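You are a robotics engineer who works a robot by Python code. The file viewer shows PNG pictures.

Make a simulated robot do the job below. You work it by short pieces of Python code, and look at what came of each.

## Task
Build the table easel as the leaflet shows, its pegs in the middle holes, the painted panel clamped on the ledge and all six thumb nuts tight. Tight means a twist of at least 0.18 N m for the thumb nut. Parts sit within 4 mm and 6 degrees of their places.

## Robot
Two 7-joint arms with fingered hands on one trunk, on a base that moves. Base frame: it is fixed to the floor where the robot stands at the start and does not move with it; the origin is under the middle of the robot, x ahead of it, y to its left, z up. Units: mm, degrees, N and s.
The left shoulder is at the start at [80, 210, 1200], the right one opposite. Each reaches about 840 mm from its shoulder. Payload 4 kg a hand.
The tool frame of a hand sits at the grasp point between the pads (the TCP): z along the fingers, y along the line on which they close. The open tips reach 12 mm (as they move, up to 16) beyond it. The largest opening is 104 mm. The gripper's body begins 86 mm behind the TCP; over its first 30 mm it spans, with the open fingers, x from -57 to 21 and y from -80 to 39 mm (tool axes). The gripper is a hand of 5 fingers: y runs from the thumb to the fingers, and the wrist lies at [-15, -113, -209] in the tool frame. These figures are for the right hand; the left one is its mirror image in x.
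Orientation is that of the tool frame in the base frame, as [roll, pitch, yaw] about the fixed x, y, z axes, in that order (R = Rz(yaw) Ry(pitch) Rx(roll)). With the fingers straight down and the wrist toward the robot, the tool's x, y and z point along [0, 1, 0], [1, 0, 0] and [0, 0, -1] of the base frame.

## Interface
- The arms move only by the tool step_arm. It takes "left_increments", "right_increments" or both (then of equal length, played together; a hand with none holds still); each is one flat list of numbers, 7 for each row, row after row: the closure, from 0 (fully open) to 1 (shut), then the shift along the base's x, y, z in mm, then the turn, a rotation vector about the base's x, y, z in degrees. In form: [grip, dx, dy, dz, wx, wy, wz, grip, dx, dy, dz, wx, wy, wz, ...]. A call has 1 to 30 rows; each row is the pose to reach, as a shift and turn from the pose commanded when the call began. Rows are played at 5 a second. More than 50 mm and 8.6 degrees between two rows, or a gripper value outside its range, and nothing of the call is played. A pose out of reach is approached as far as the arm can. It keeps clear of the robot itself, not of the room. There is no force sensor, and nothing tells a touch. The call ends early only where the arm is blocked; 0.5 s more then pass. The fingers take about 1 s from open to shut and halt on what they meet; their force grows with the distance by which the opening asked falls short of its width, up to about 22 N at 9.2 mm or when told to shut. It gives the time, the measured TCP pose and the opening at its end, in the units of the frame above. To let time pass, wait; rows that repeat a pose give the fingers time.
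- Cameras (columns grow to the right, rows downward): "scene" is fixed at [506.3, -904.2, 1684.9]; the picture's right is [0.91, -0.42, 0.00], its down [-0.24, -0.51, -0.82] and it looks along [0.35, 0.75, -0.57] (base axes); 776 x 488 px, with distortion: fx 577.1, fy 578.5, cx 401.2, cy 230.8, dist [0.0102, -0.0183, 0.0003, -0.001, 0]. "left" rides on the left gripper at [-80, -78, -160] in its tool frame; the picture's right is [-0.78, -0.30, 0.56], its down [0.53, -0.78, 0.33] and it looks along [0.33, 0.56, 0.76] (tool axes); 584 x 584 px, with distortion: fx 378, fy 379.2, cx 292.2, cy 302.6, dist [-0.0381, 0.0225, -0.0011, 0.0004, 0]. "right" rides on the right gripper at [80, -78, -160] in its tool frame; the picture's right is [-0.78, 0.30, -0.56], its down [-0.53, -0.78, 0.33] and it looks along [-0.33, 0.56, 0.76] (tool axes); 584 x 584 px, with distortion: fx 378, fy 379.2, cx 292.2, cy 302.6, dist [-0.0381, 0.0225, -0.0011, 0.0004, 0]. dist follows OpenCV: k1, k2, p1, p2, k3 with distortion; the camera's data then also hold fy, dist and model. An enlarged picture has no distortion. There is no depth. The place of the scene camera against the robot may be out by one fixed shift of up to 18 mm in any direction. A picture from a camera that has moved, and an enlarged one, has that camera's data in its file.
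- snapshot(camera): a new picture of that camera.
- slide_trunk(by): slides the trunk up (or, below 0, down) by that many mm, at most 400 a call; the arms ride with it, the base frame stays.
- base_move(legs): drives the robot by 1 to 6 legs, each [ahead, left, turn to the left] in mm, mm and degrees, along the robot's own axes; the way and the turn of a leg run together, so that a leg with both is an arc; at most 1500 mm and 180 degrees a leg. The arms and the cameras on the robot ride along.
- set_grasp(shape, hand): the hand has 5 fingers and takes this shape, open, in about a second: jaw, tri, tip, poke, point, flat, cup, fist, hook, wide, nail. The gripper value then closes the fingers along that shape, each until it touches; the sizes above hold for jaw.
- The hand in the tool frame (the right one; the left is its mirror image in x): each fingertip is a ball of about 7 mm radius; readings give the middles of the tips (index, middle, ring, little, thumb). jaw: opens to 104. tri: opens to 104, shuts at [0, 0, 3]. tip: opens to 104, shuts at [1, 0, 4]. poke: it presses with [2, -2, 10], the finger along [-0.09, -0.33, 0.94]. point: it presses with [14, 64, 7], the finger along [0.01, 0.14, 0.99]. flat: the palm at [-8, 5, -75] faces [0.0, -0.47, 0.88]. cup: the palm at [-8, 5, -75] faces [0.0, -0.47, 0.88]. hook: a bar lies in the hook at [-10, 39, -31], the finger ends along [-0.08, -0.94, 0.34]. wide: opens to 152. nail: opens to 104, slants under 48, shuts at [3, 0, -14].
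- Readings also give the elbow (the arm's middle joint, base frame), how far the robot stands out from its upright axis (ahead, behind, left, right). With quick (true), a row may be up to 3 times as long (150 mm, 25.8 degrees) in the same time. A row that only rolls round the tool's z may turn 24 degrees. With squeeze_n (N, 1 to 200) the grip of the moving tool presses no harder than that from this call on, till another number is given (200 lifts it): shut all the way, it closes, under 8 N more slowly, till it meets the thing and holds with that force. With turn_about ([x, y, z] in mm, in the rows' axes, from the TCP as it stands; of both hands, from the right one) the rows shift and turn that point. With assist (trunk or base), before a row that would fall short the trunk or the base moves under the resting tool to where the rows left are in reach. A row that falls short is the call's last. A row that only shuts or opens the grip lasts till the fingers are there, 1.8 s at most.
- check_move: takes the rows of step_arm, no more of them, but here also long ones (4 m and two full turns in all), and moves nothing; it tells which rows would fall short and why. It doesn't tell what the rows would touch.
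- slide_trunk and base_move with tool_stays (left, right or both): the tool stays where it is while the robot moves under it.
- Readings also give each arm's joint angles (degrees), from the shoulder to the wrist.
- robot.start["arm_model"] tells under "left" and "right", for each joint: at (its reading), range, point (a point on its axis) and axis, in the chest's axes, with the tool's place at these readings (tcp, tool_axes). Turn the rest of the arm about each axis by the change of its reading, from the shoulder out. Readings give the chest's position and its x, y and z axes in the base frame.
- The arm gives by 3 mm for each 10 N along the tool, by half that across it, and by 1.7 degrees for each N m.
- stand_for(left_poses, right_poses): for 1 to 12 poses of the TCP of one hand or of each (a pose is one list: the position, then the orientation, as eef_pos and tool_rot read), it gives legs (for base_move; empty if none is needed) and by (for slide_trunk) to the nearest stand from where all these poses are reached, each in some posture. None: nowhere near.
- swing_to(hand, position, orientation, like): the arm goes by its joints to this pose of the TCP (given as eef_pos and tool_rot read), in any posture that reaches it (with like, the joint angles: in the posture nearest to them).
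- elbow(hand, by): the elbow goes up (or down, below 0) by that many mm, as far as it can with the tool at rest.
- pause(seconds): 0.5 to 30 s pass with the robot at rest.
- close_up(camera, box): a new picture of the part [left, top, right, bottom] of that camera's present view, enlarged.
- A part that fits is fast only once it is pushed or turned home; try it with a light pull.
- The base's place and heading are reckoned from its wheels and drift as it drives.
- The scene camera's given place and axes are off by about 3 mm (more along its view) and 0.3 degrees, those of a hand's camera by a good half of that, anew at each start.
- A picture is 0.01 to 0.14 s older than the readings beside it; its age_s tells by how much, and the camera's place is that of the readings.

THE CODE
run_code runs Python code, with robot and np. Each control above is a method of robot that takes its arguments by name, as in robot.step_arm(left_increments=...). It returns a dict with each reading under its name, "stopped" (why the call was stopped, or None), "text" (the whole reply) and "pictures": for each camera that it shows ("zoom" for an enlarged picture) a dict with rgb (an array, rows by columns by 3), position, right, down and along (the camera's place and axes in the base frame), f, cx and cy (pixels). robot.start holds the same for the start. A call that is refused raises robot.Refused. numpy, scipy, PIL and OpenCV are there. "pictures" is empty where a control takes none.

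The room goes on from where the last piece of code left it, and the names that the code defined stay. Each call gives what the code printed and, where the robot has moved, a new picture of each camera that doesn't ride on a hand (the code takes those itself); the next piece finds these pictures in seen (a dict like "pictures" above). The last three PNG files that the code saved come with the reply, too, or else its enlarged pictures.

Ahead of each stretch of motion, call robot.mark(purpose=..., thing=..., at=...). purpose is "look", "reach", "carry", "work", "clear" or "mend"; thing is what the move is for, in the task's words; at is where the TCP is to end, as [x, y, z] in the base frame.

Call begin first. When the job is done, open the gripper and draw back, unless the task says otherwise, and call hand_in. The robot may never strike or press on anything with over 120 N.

Request:
begin()

```text
The code runs in /workdir/runs/start0.
t: 0.0
left_eef_pos: [346.8, 392.8, 1095.2]
left_tool_rot: [-179.8, 0.0, 90.0]
left_opening: 103.9
left_shape: jaw
left_fingertips: [[-5.6, 57.7, 3.9], [10.6, 58.7, 4.4], [27.9, 60.4, -0.1], [42.8, 57.3, -18.9], [0.6, -58.7, 1.9]]
left_joint angles: [-89.0, -66.4, 138.6, 119.1, 78.3, -106.6, 10.5]
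left_elbow: [61.3, 478.7, 1067.0]
right_eef_pos: [541.9, -326.2, 1067.9]
right_tool_rot: [-179.9, 0.0, 90.1]
right_opening: 103.7
right_shape: jaw
right_fingertips: [[6.1, 57.7, 2.9], [-11.4, 59.5, 3.9], [-28.1, 58.7, 1.3], [-43.4, 56.8, -19.3], [0.6, -59.0, 2.3]]
right_joint angles: [-18.2, 75.1, 57.6, 94.2, -40.2, -103.4, -53.2]
right_elbow: [349.5, -104.2, 1116.6]
trunk travel left (down, up): [-575.0, 265.0]
robot x, y, heading: [-1.4, 1.9, 0.1]
stands out: [618.0, 270.0, 545.0, 391.0]
chest position: [2.7, 0.6, 1199.1]
chest axes: [[1.0, 0.0, -0.0022], [0.0, 1.0, -0.001], [0.0022, 0.001, 1.0]]
at 0 s; pictures: scene
```

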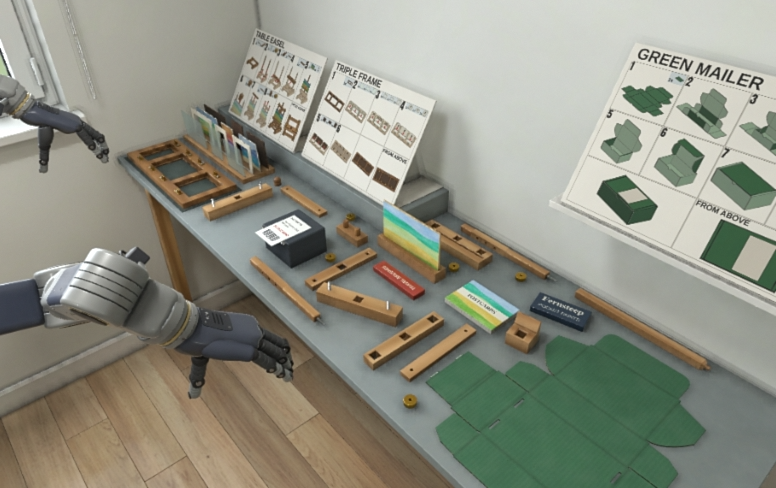

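```python
import numpy as np
from PIL import Image
print(robot.start.keys())
print(robot.start['arm_model'])
p=robot.start['pictures']['scene']
print({k:v for k,v in p.items() if k!='rgb'})
r=robot.close_up(camera='scene',box=[220,20,340,160])
print(r['text'])
z=r['pictures']['zoom']
print(z['rgb'].shape,{k:v for k,v in z.items() if k!='rgb'})
```

```text
dict_keys(['stopped', 'text', 't', 'left_eef_pos', 'left_tool_rot', 'left_opening', 'left_shape', 'left_fingertips', 'left_joint angles', 'left_elbow', 'right_eef_pos', 'right_tool_rot', 'right_opening', 'right_shape', 'right_fingertips', 'right_joint angles', 'right_elbow', 'trunk travel left (down, up)', 'robot x, y, heading', 'stands out', 'chest position', 'chest axes', 'pictures', 'arm_model'])
{'left': {'at': [-89.0, -66.42, 138.65, 119.13, 78.27, -106.6, 10.51], 'range': [[-107.0, 107.0], [-66.0, 124.0], [-147.0, 147.0], [2.0, 147.0], [-164.0, 164.0], [-115.0, 115.0], [-172.0, 172.0]], 'point': [[77.2, 208.8, 70.5], [77.3, 208.9, 0.5], [76.0, 291.4, -35.5], [59.7, 477.7, -133.1], [109.2, 441.9, -56.3], [227.2, 406.3, 106.2], [269.4, 406.3, 50.4]], 'axis': [[-0.0022, -0.001, 1.0], [-0.9998, -0.0175, -0.0022], [0.0151, -0.9168, 0.3992], [0.7565, -0.2505, -0.6041], [-0.5785, 0.1745, -0.7968], [-0.1448, -0.9833, -0.1102], [-0.6039, -0.0004, 0.797]], 'slides': [False, False, False, False, False, False, False], 'tcp': [341.2, 391.3, -102.7], 'tool_axes': [[-0.0006, 1.0, 0.0], [1.0, 0.0006, 0.0027], [0.0027, 0.0, -1.0]]}, 'right': {'at': [-18.22, 75.14, 57.56, 94.25, -40.21, -103.37, -53.19], 'range': [[-107.0, 107.0], [-66.0, 124.0], [-147.0, 147.0], [2.0, 147.0], [-164.0, 164.0], [-115.0, 115.0], [-172.0, 172.0]], 'point': [[77.2, -211.2, 70.1], [77.3, -211.1, 0.1], [160.0, -183.9, -22.8], [345.1, -105.2, -86.6], [357.3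, -185.0, -30.8], [423.4, -344.0, 78.5], [465.8, -343.9, 22.8]], 'axis': [[0.0022, 0.001, -1.0], [0.3127, -0.9498, -0.0002], [0.9186, 0.3025, -0.2542], [-0.0361, -0.5764, -0.8164], [0.3243, -0.7794, 0.536], [-0.6378, -0.5986, -0.4846], [0.6046, 0.0005, -0.7965]], 'slides': [False, False, False, False, False, False, False], 'tcp': [537.6, -328.8, -130.3], 'tool_axes': [[0.0003, 1.0, 0.0009], [1.0, -0.0003, 0.0035], [0.0035, 0.0009, -1.0]]}}
{'position': array([ 506.3, -904.2, 1684.9]), 'right': array([ 0.9073, -0.4204,  0.    ]), 'down': array([-0.2379, -0.5134, -0.8245]), 'along': array([ 0.3466,  0.7481, -0.5659]), 'f': 577.1, 'cx': 401.2, 'cy': 230.8, 'fy': 578.5, 'dist': array([ 0.0102, -0.0183,  0.0003, -0.001 ,  0.    ]), 'model': 'radial', 'age_s': 0.094}
3.49 times; it has an f, cx and cy of its own
(487, 776, 3) {'position': array([ 506.3, -904.2, 1684.9]), 'right': array([ 0.9073, -0.4204,  0.    ]), 'down': array([-0.2379, -0.5134, -0.8245]), 'along': array([ 0.3466,  0.7481, -0.5659]), 'f': 2015.9, 'cx': 810.4, 'cy': 733.8, 'age_s': 0.094}
at 0 s; pictures: 002_zoom.png
```

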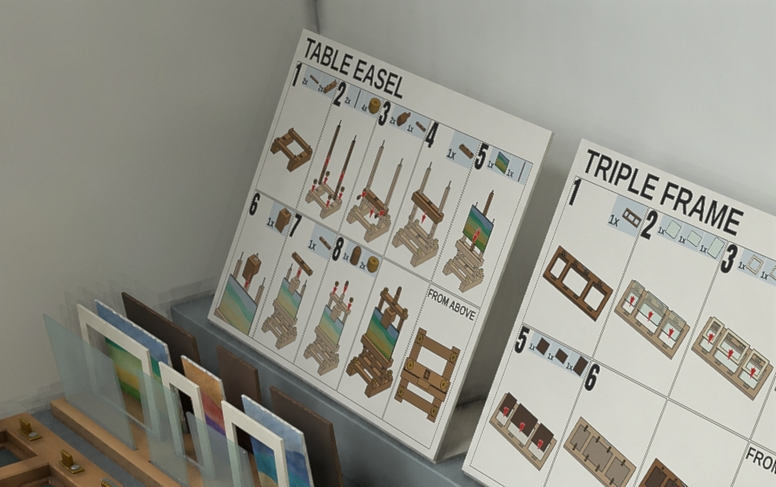

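```python
def cu(cam,box,name=None,scale=1):
    r=robot.close_up(camera=cam,box=box)
    z=r['pictures']['zoom']
    if name:
        im=Image.fromarray(z['rgb'])
        if scale!=1: im=im.resize((int(im.width*scale),int(im.height*scale)),Image.LANCZOS)
        im.save(name)
    return z
z1=cu('scene',[235,30,300,90],'a.png',2)
z2=cu('scene',[270,45,335,110],'b.png',2)
z3=cu('scene',[228,80,318,152],'c.png',2)
```

```text
at 0 s; pictures: a.png, b.png, c.png
```

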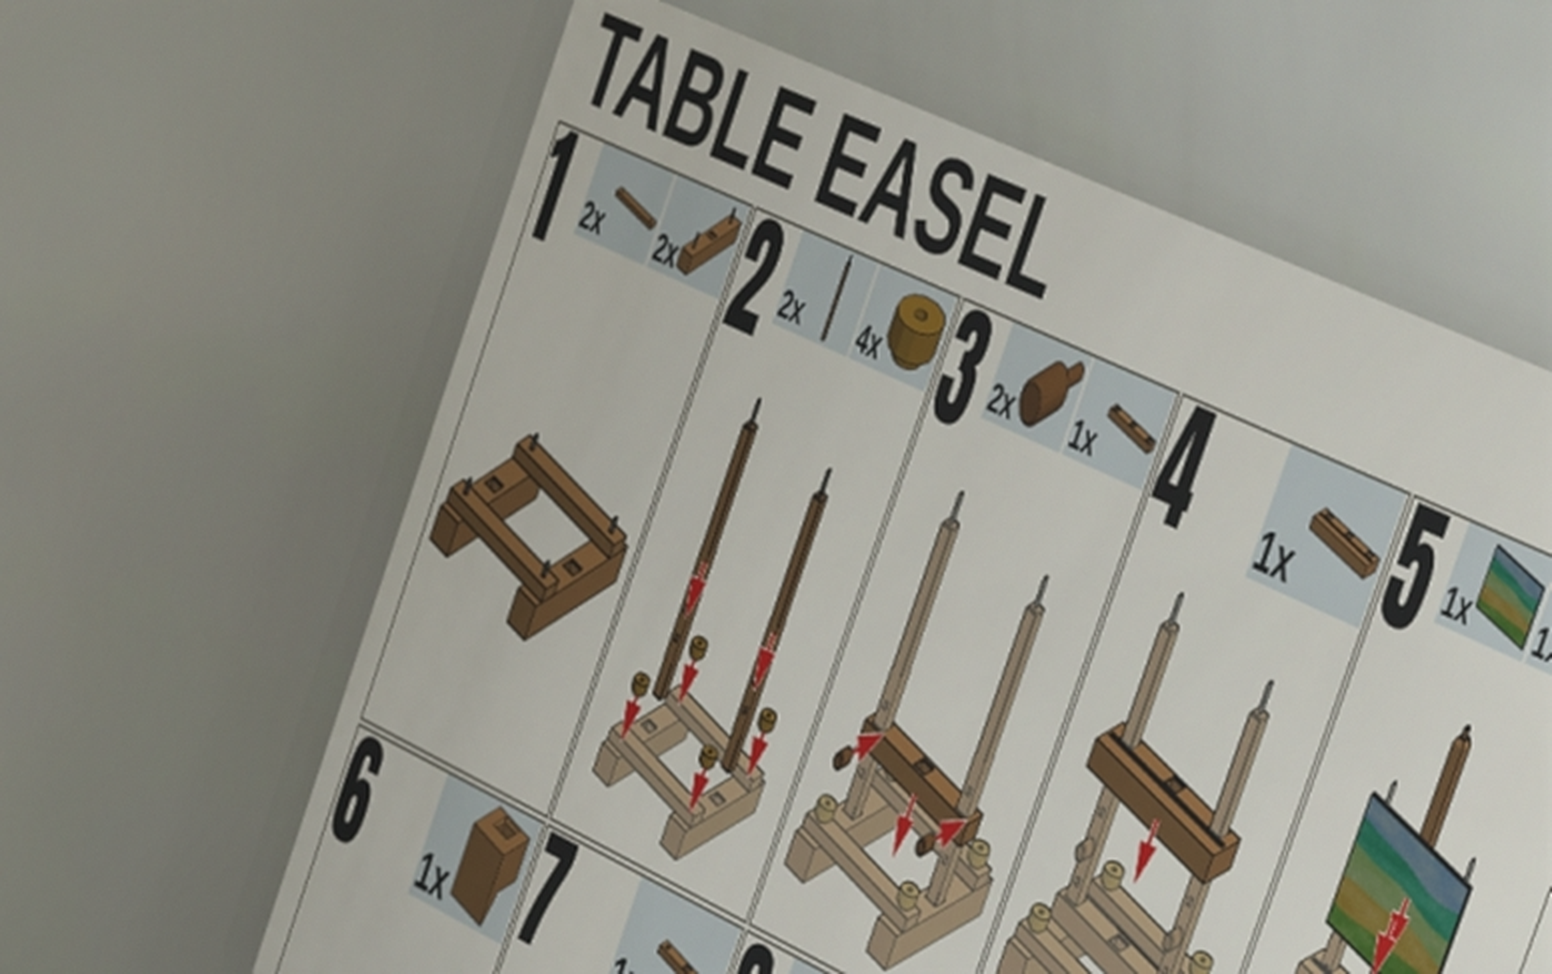

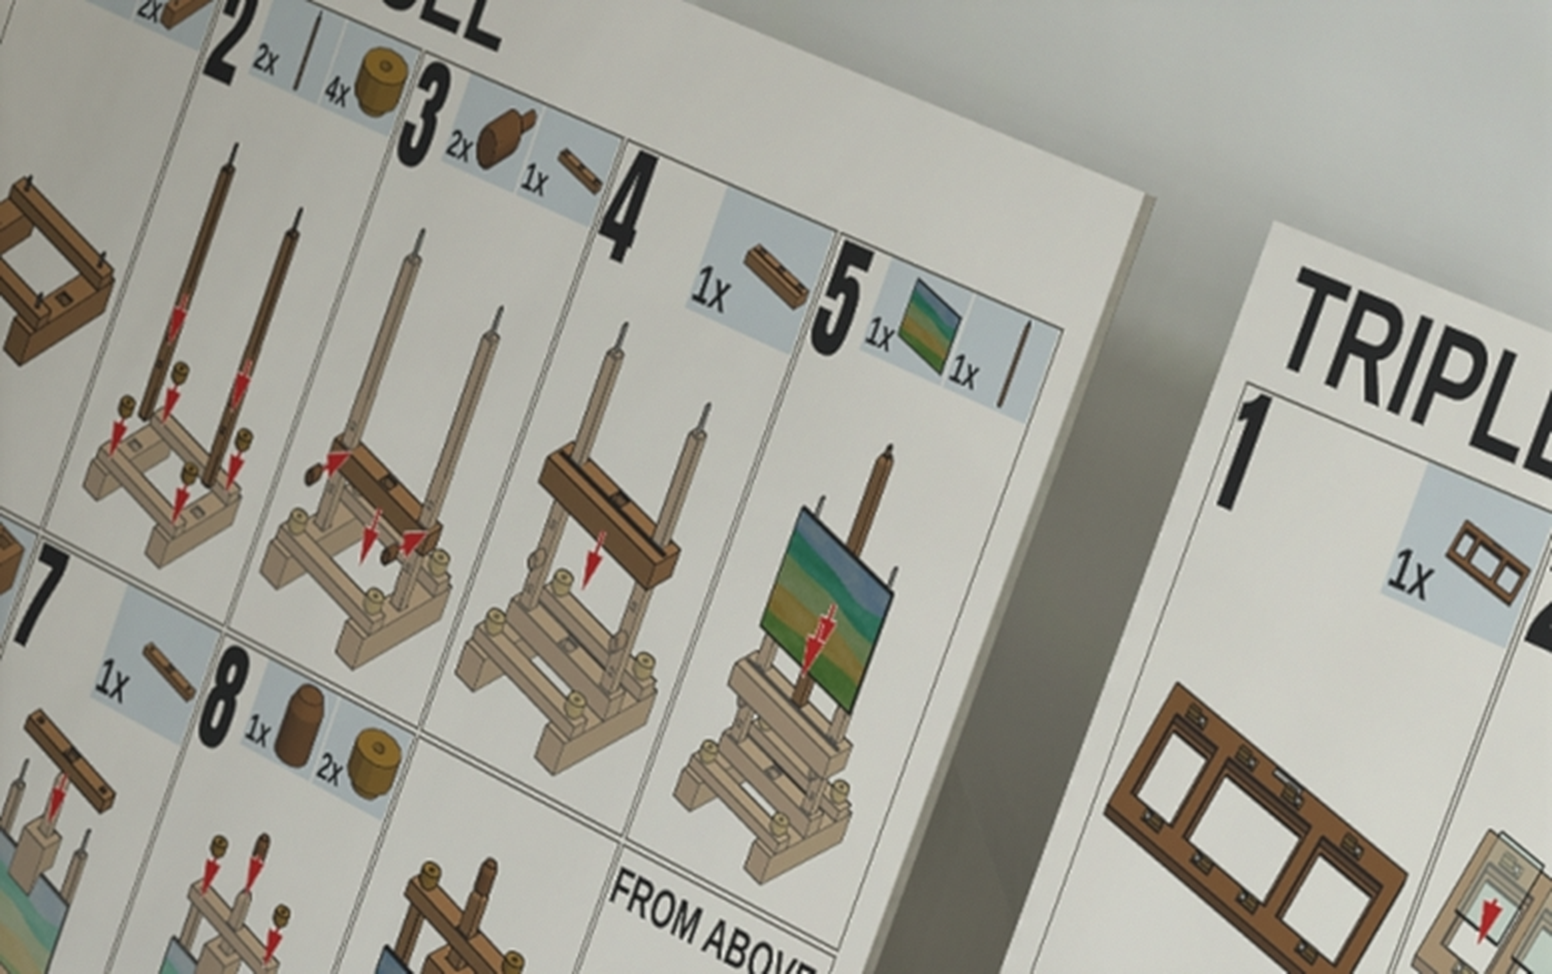

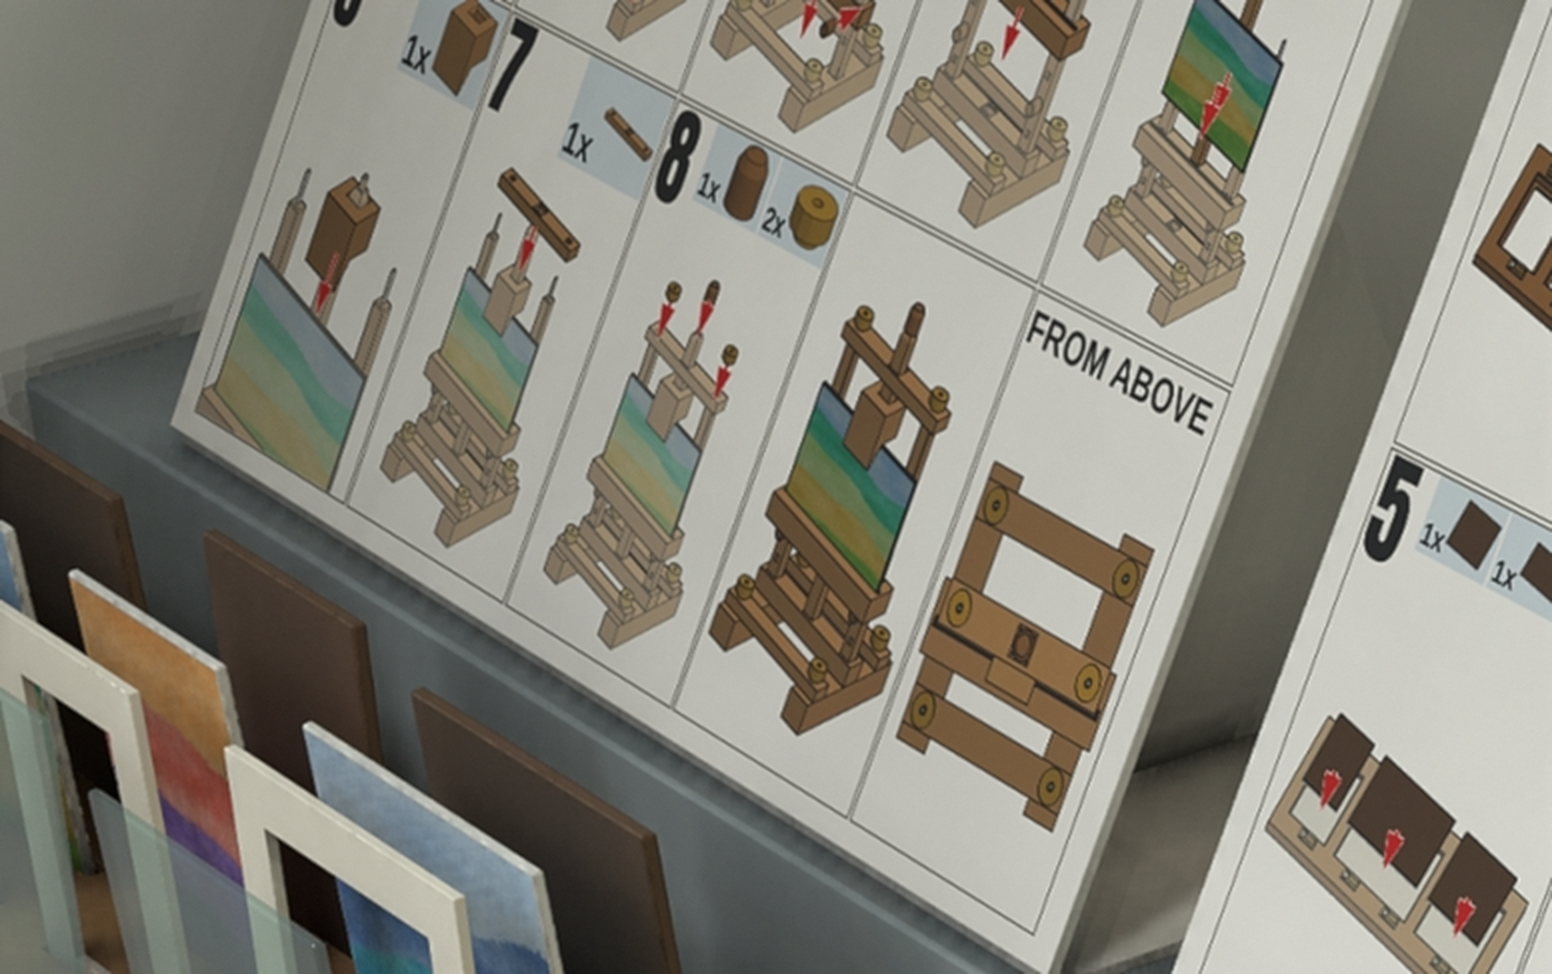

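```python
z1=cu('scene',[190,160,370,273],'a.png',2)
z2=cu('scene',[330,190,510,303],'b.png',2)
z3=cu('scene',[240,240,420,353],'c.png',2)
```

```text
at 0 s; pictures: a.png, b.png, c.png
```

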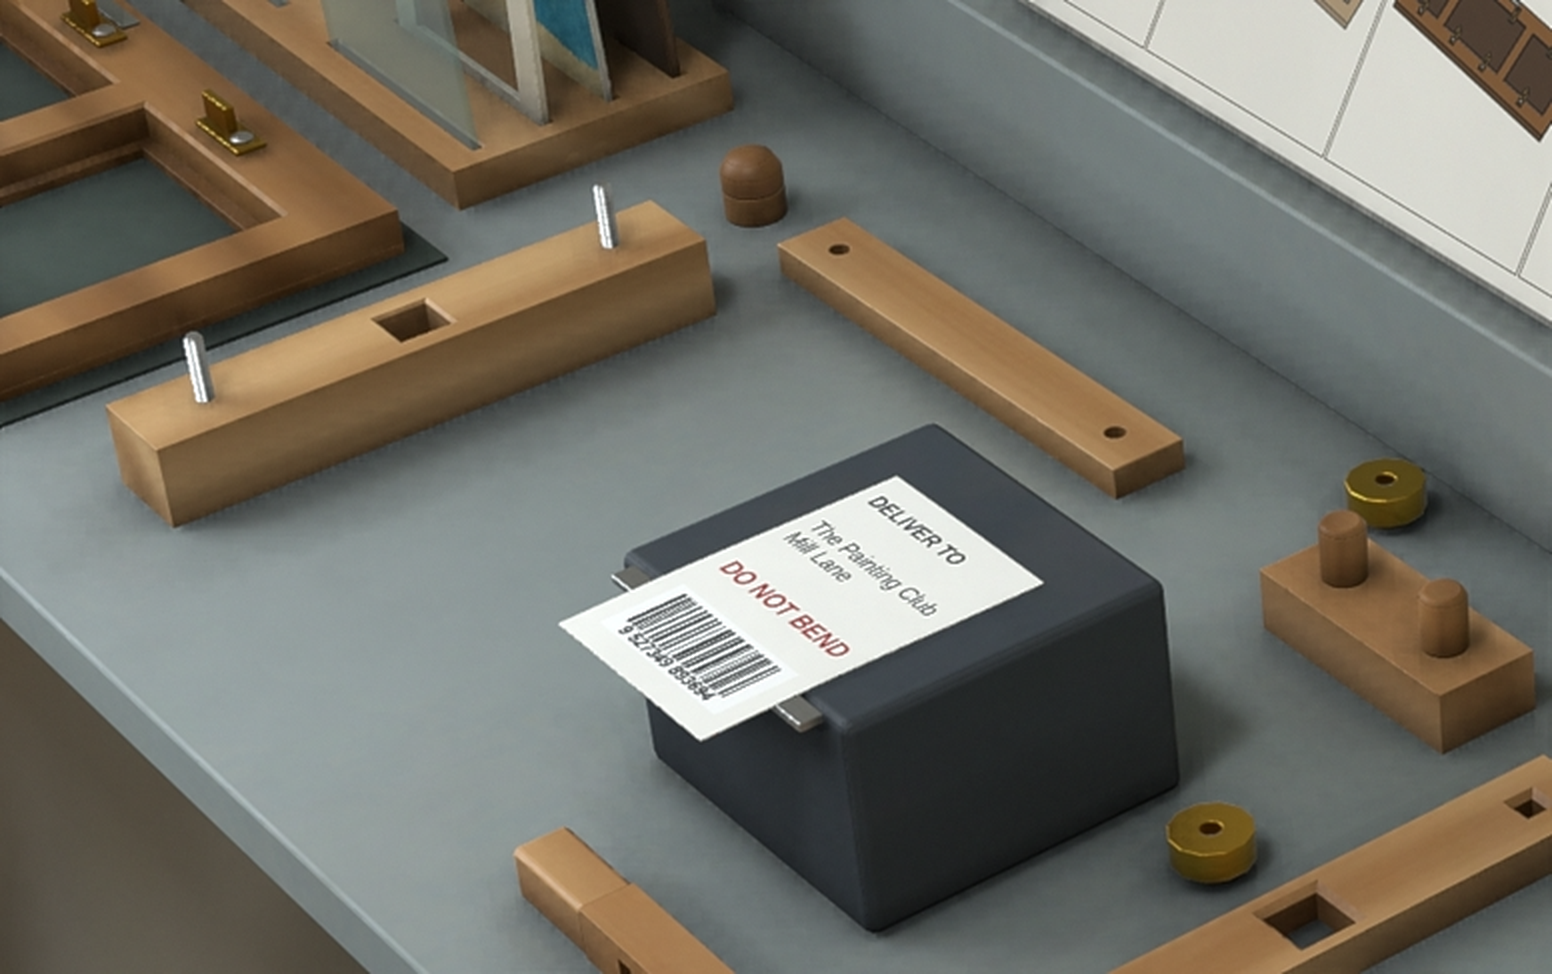

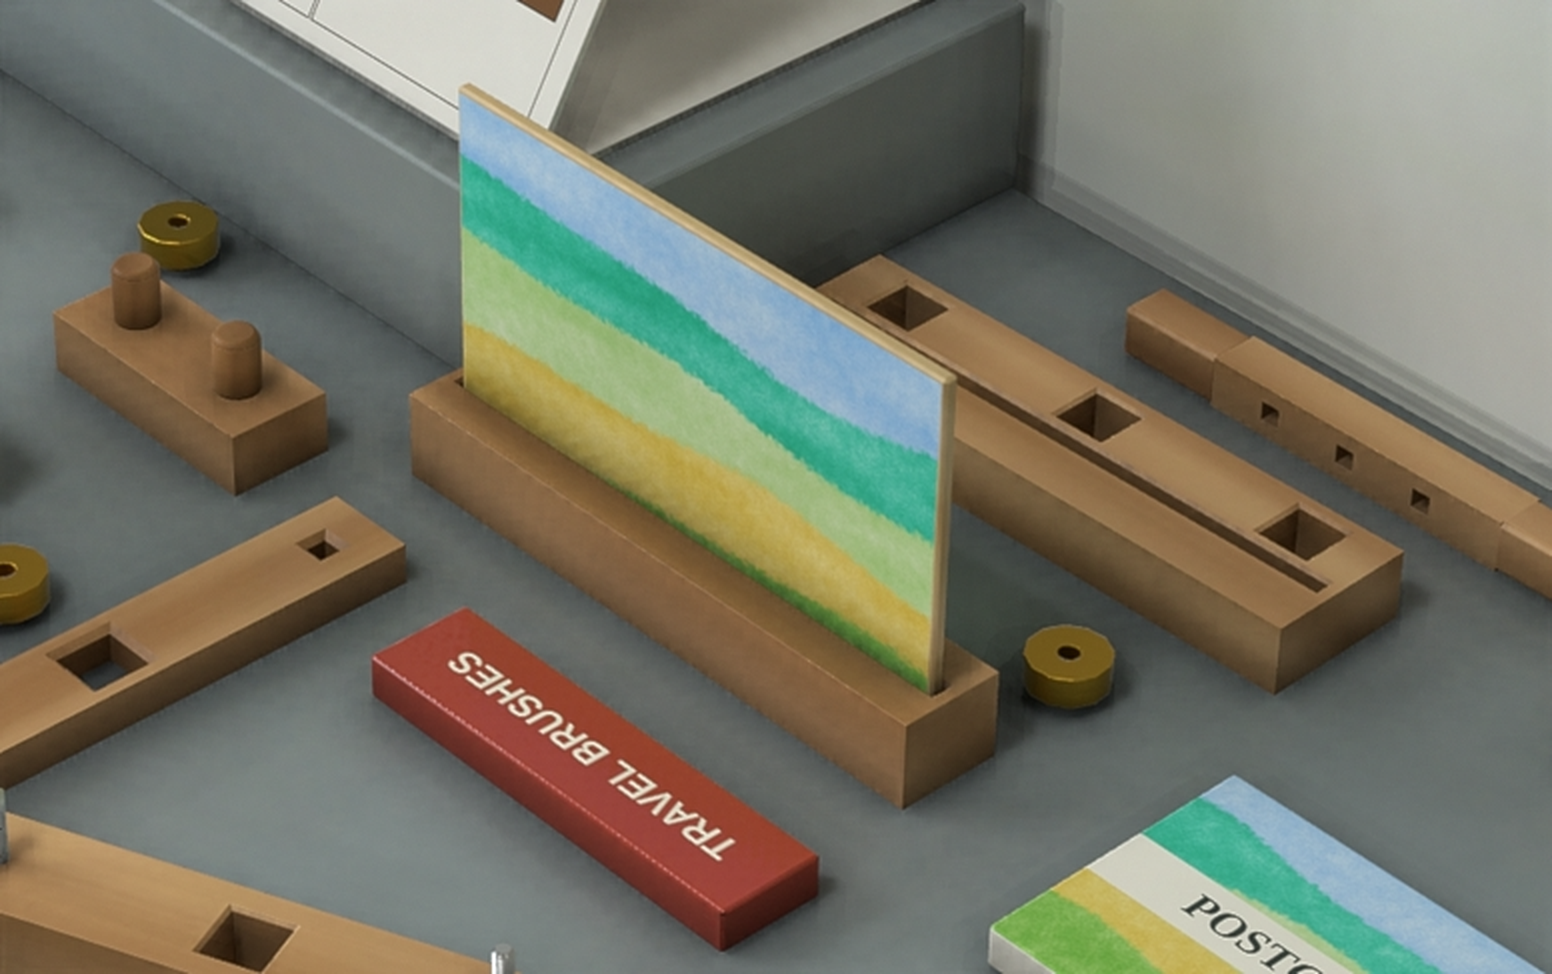

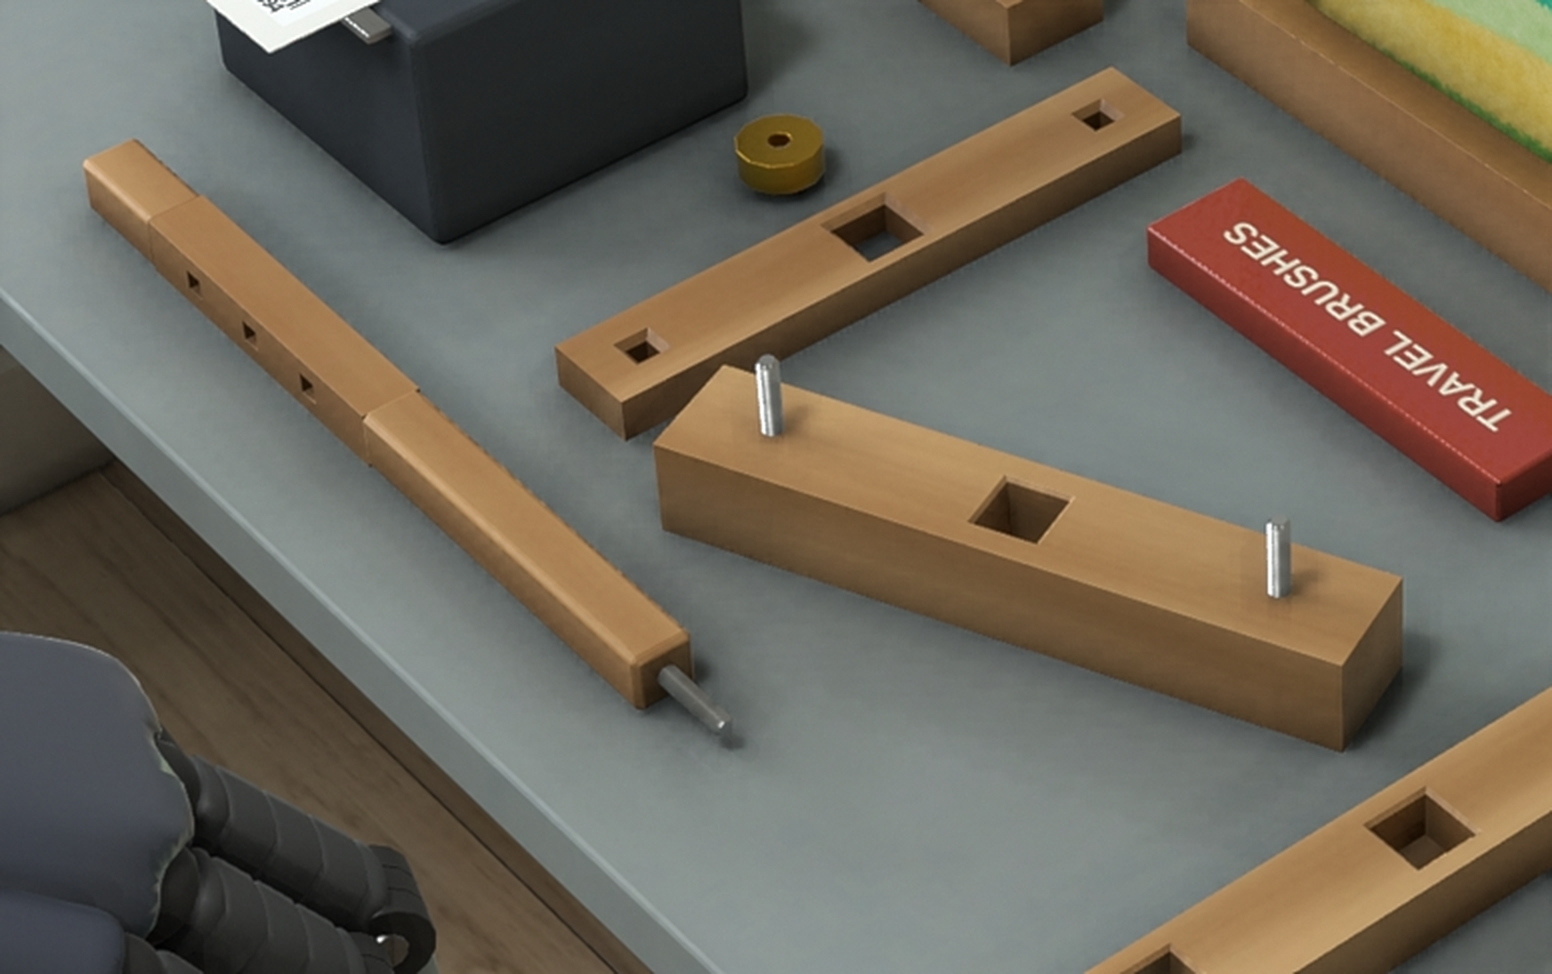

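```python
z1=cu('scene',[350,300,540,420],'a.png',2)
z2=cu('scene',[450,220,630,333],'b.png',2)
z3=cu('scene',[540,270,730,390],'c.png',2)
```

```text
at 0 s; pictures: a.png, b.png, c.png
```

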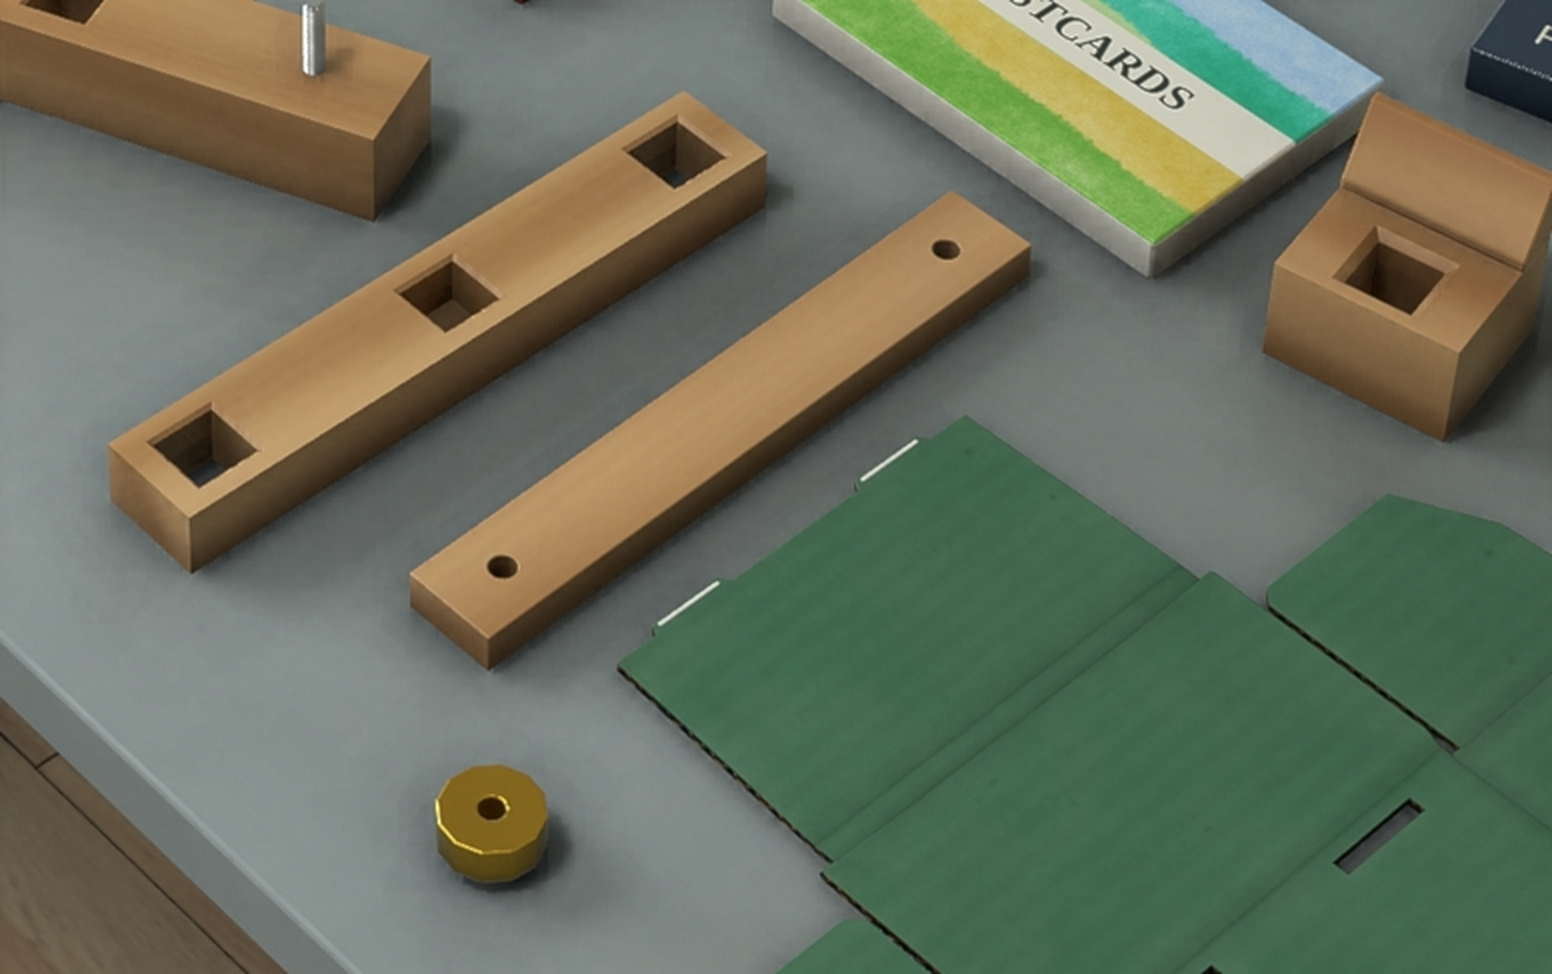

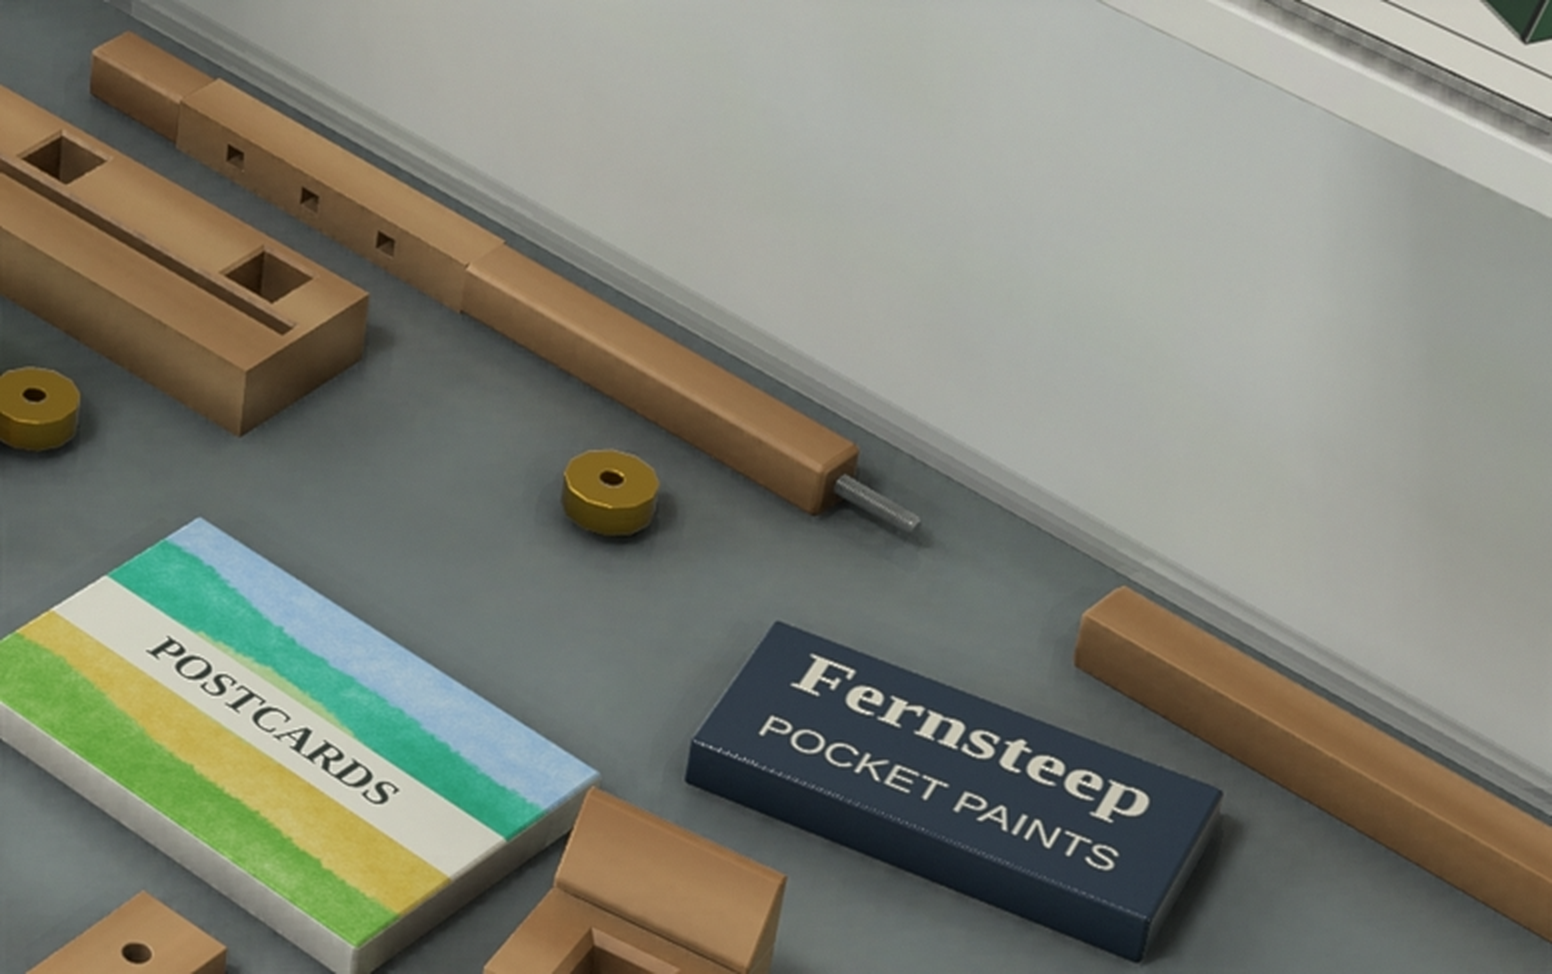

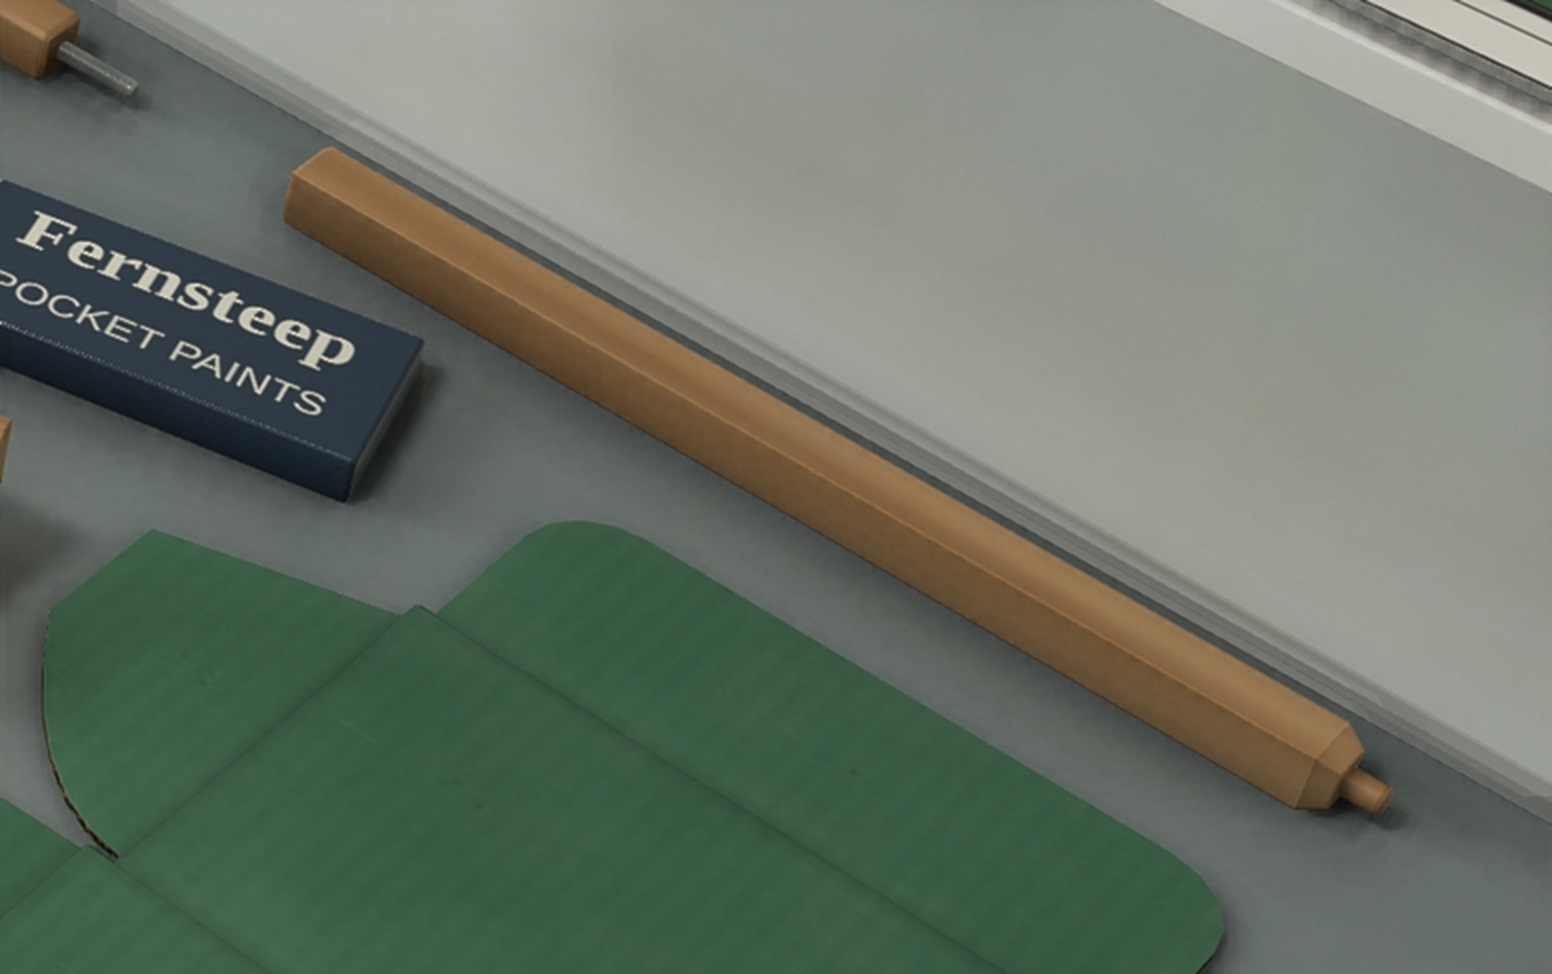

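```python
def snap(cam,name=None,scale=1):
    r=robot.snapshot(camera=cam)
    z=r['pictures'][cam]
    if name:
        im=Image.fromarray(z['rgb'])
        if scale!=1: im=im.resize((int(im.width*scale),int(im.height*scale)),Image.LANCZOS)
        im.save(name)
    return z
L0=snap('left','a.png',2)
R0=snap('right','b.png',2)
print({k:v for k,v in L0.items() if k!='rgb'})
print({k:v for k,v in R0.items() if k!='rgb'})
S0=snap('scene','c.png',2)
```

```text
{'position': array([ 270.1,  314.4, 1254.4]), 'right': array([-0.2984, -0.7764, -0.5552]), 'down': array([-0.7771,  0.5354, -0.3311]), 'along': array([ 0.5542,  0.3327, -0.763 ]), 'f': 378.0, 'cx': 292.2, 'cy': 302.6, 'fy': 379.2, 'dist': array([-0.0381,  0.0225, -0.0011,  0.0004,  0.    ]), 'model': 'radial', 'age_s': 0.069}
{'position': array([ 461.7, -248.4, 1229. ]), 'right': array([ 0.2966, -0.7751,  0.5578]), 'down': array([-0.7774, -0.5353, -0.3305]), 'along': array([ 0.5547, -0.3356, -0.7613]), 'f': 378.0, 'cx': 292.2, 'cy': 302.6, 'fy': 379.2, 'dist': array([-0.0381,  0.0225, -0.0011,  0.0004,  0.    ]), 'model': 'radial', 'age_s': 0.072}
at 0 s; pictures: a.png, b.png, c.png
```

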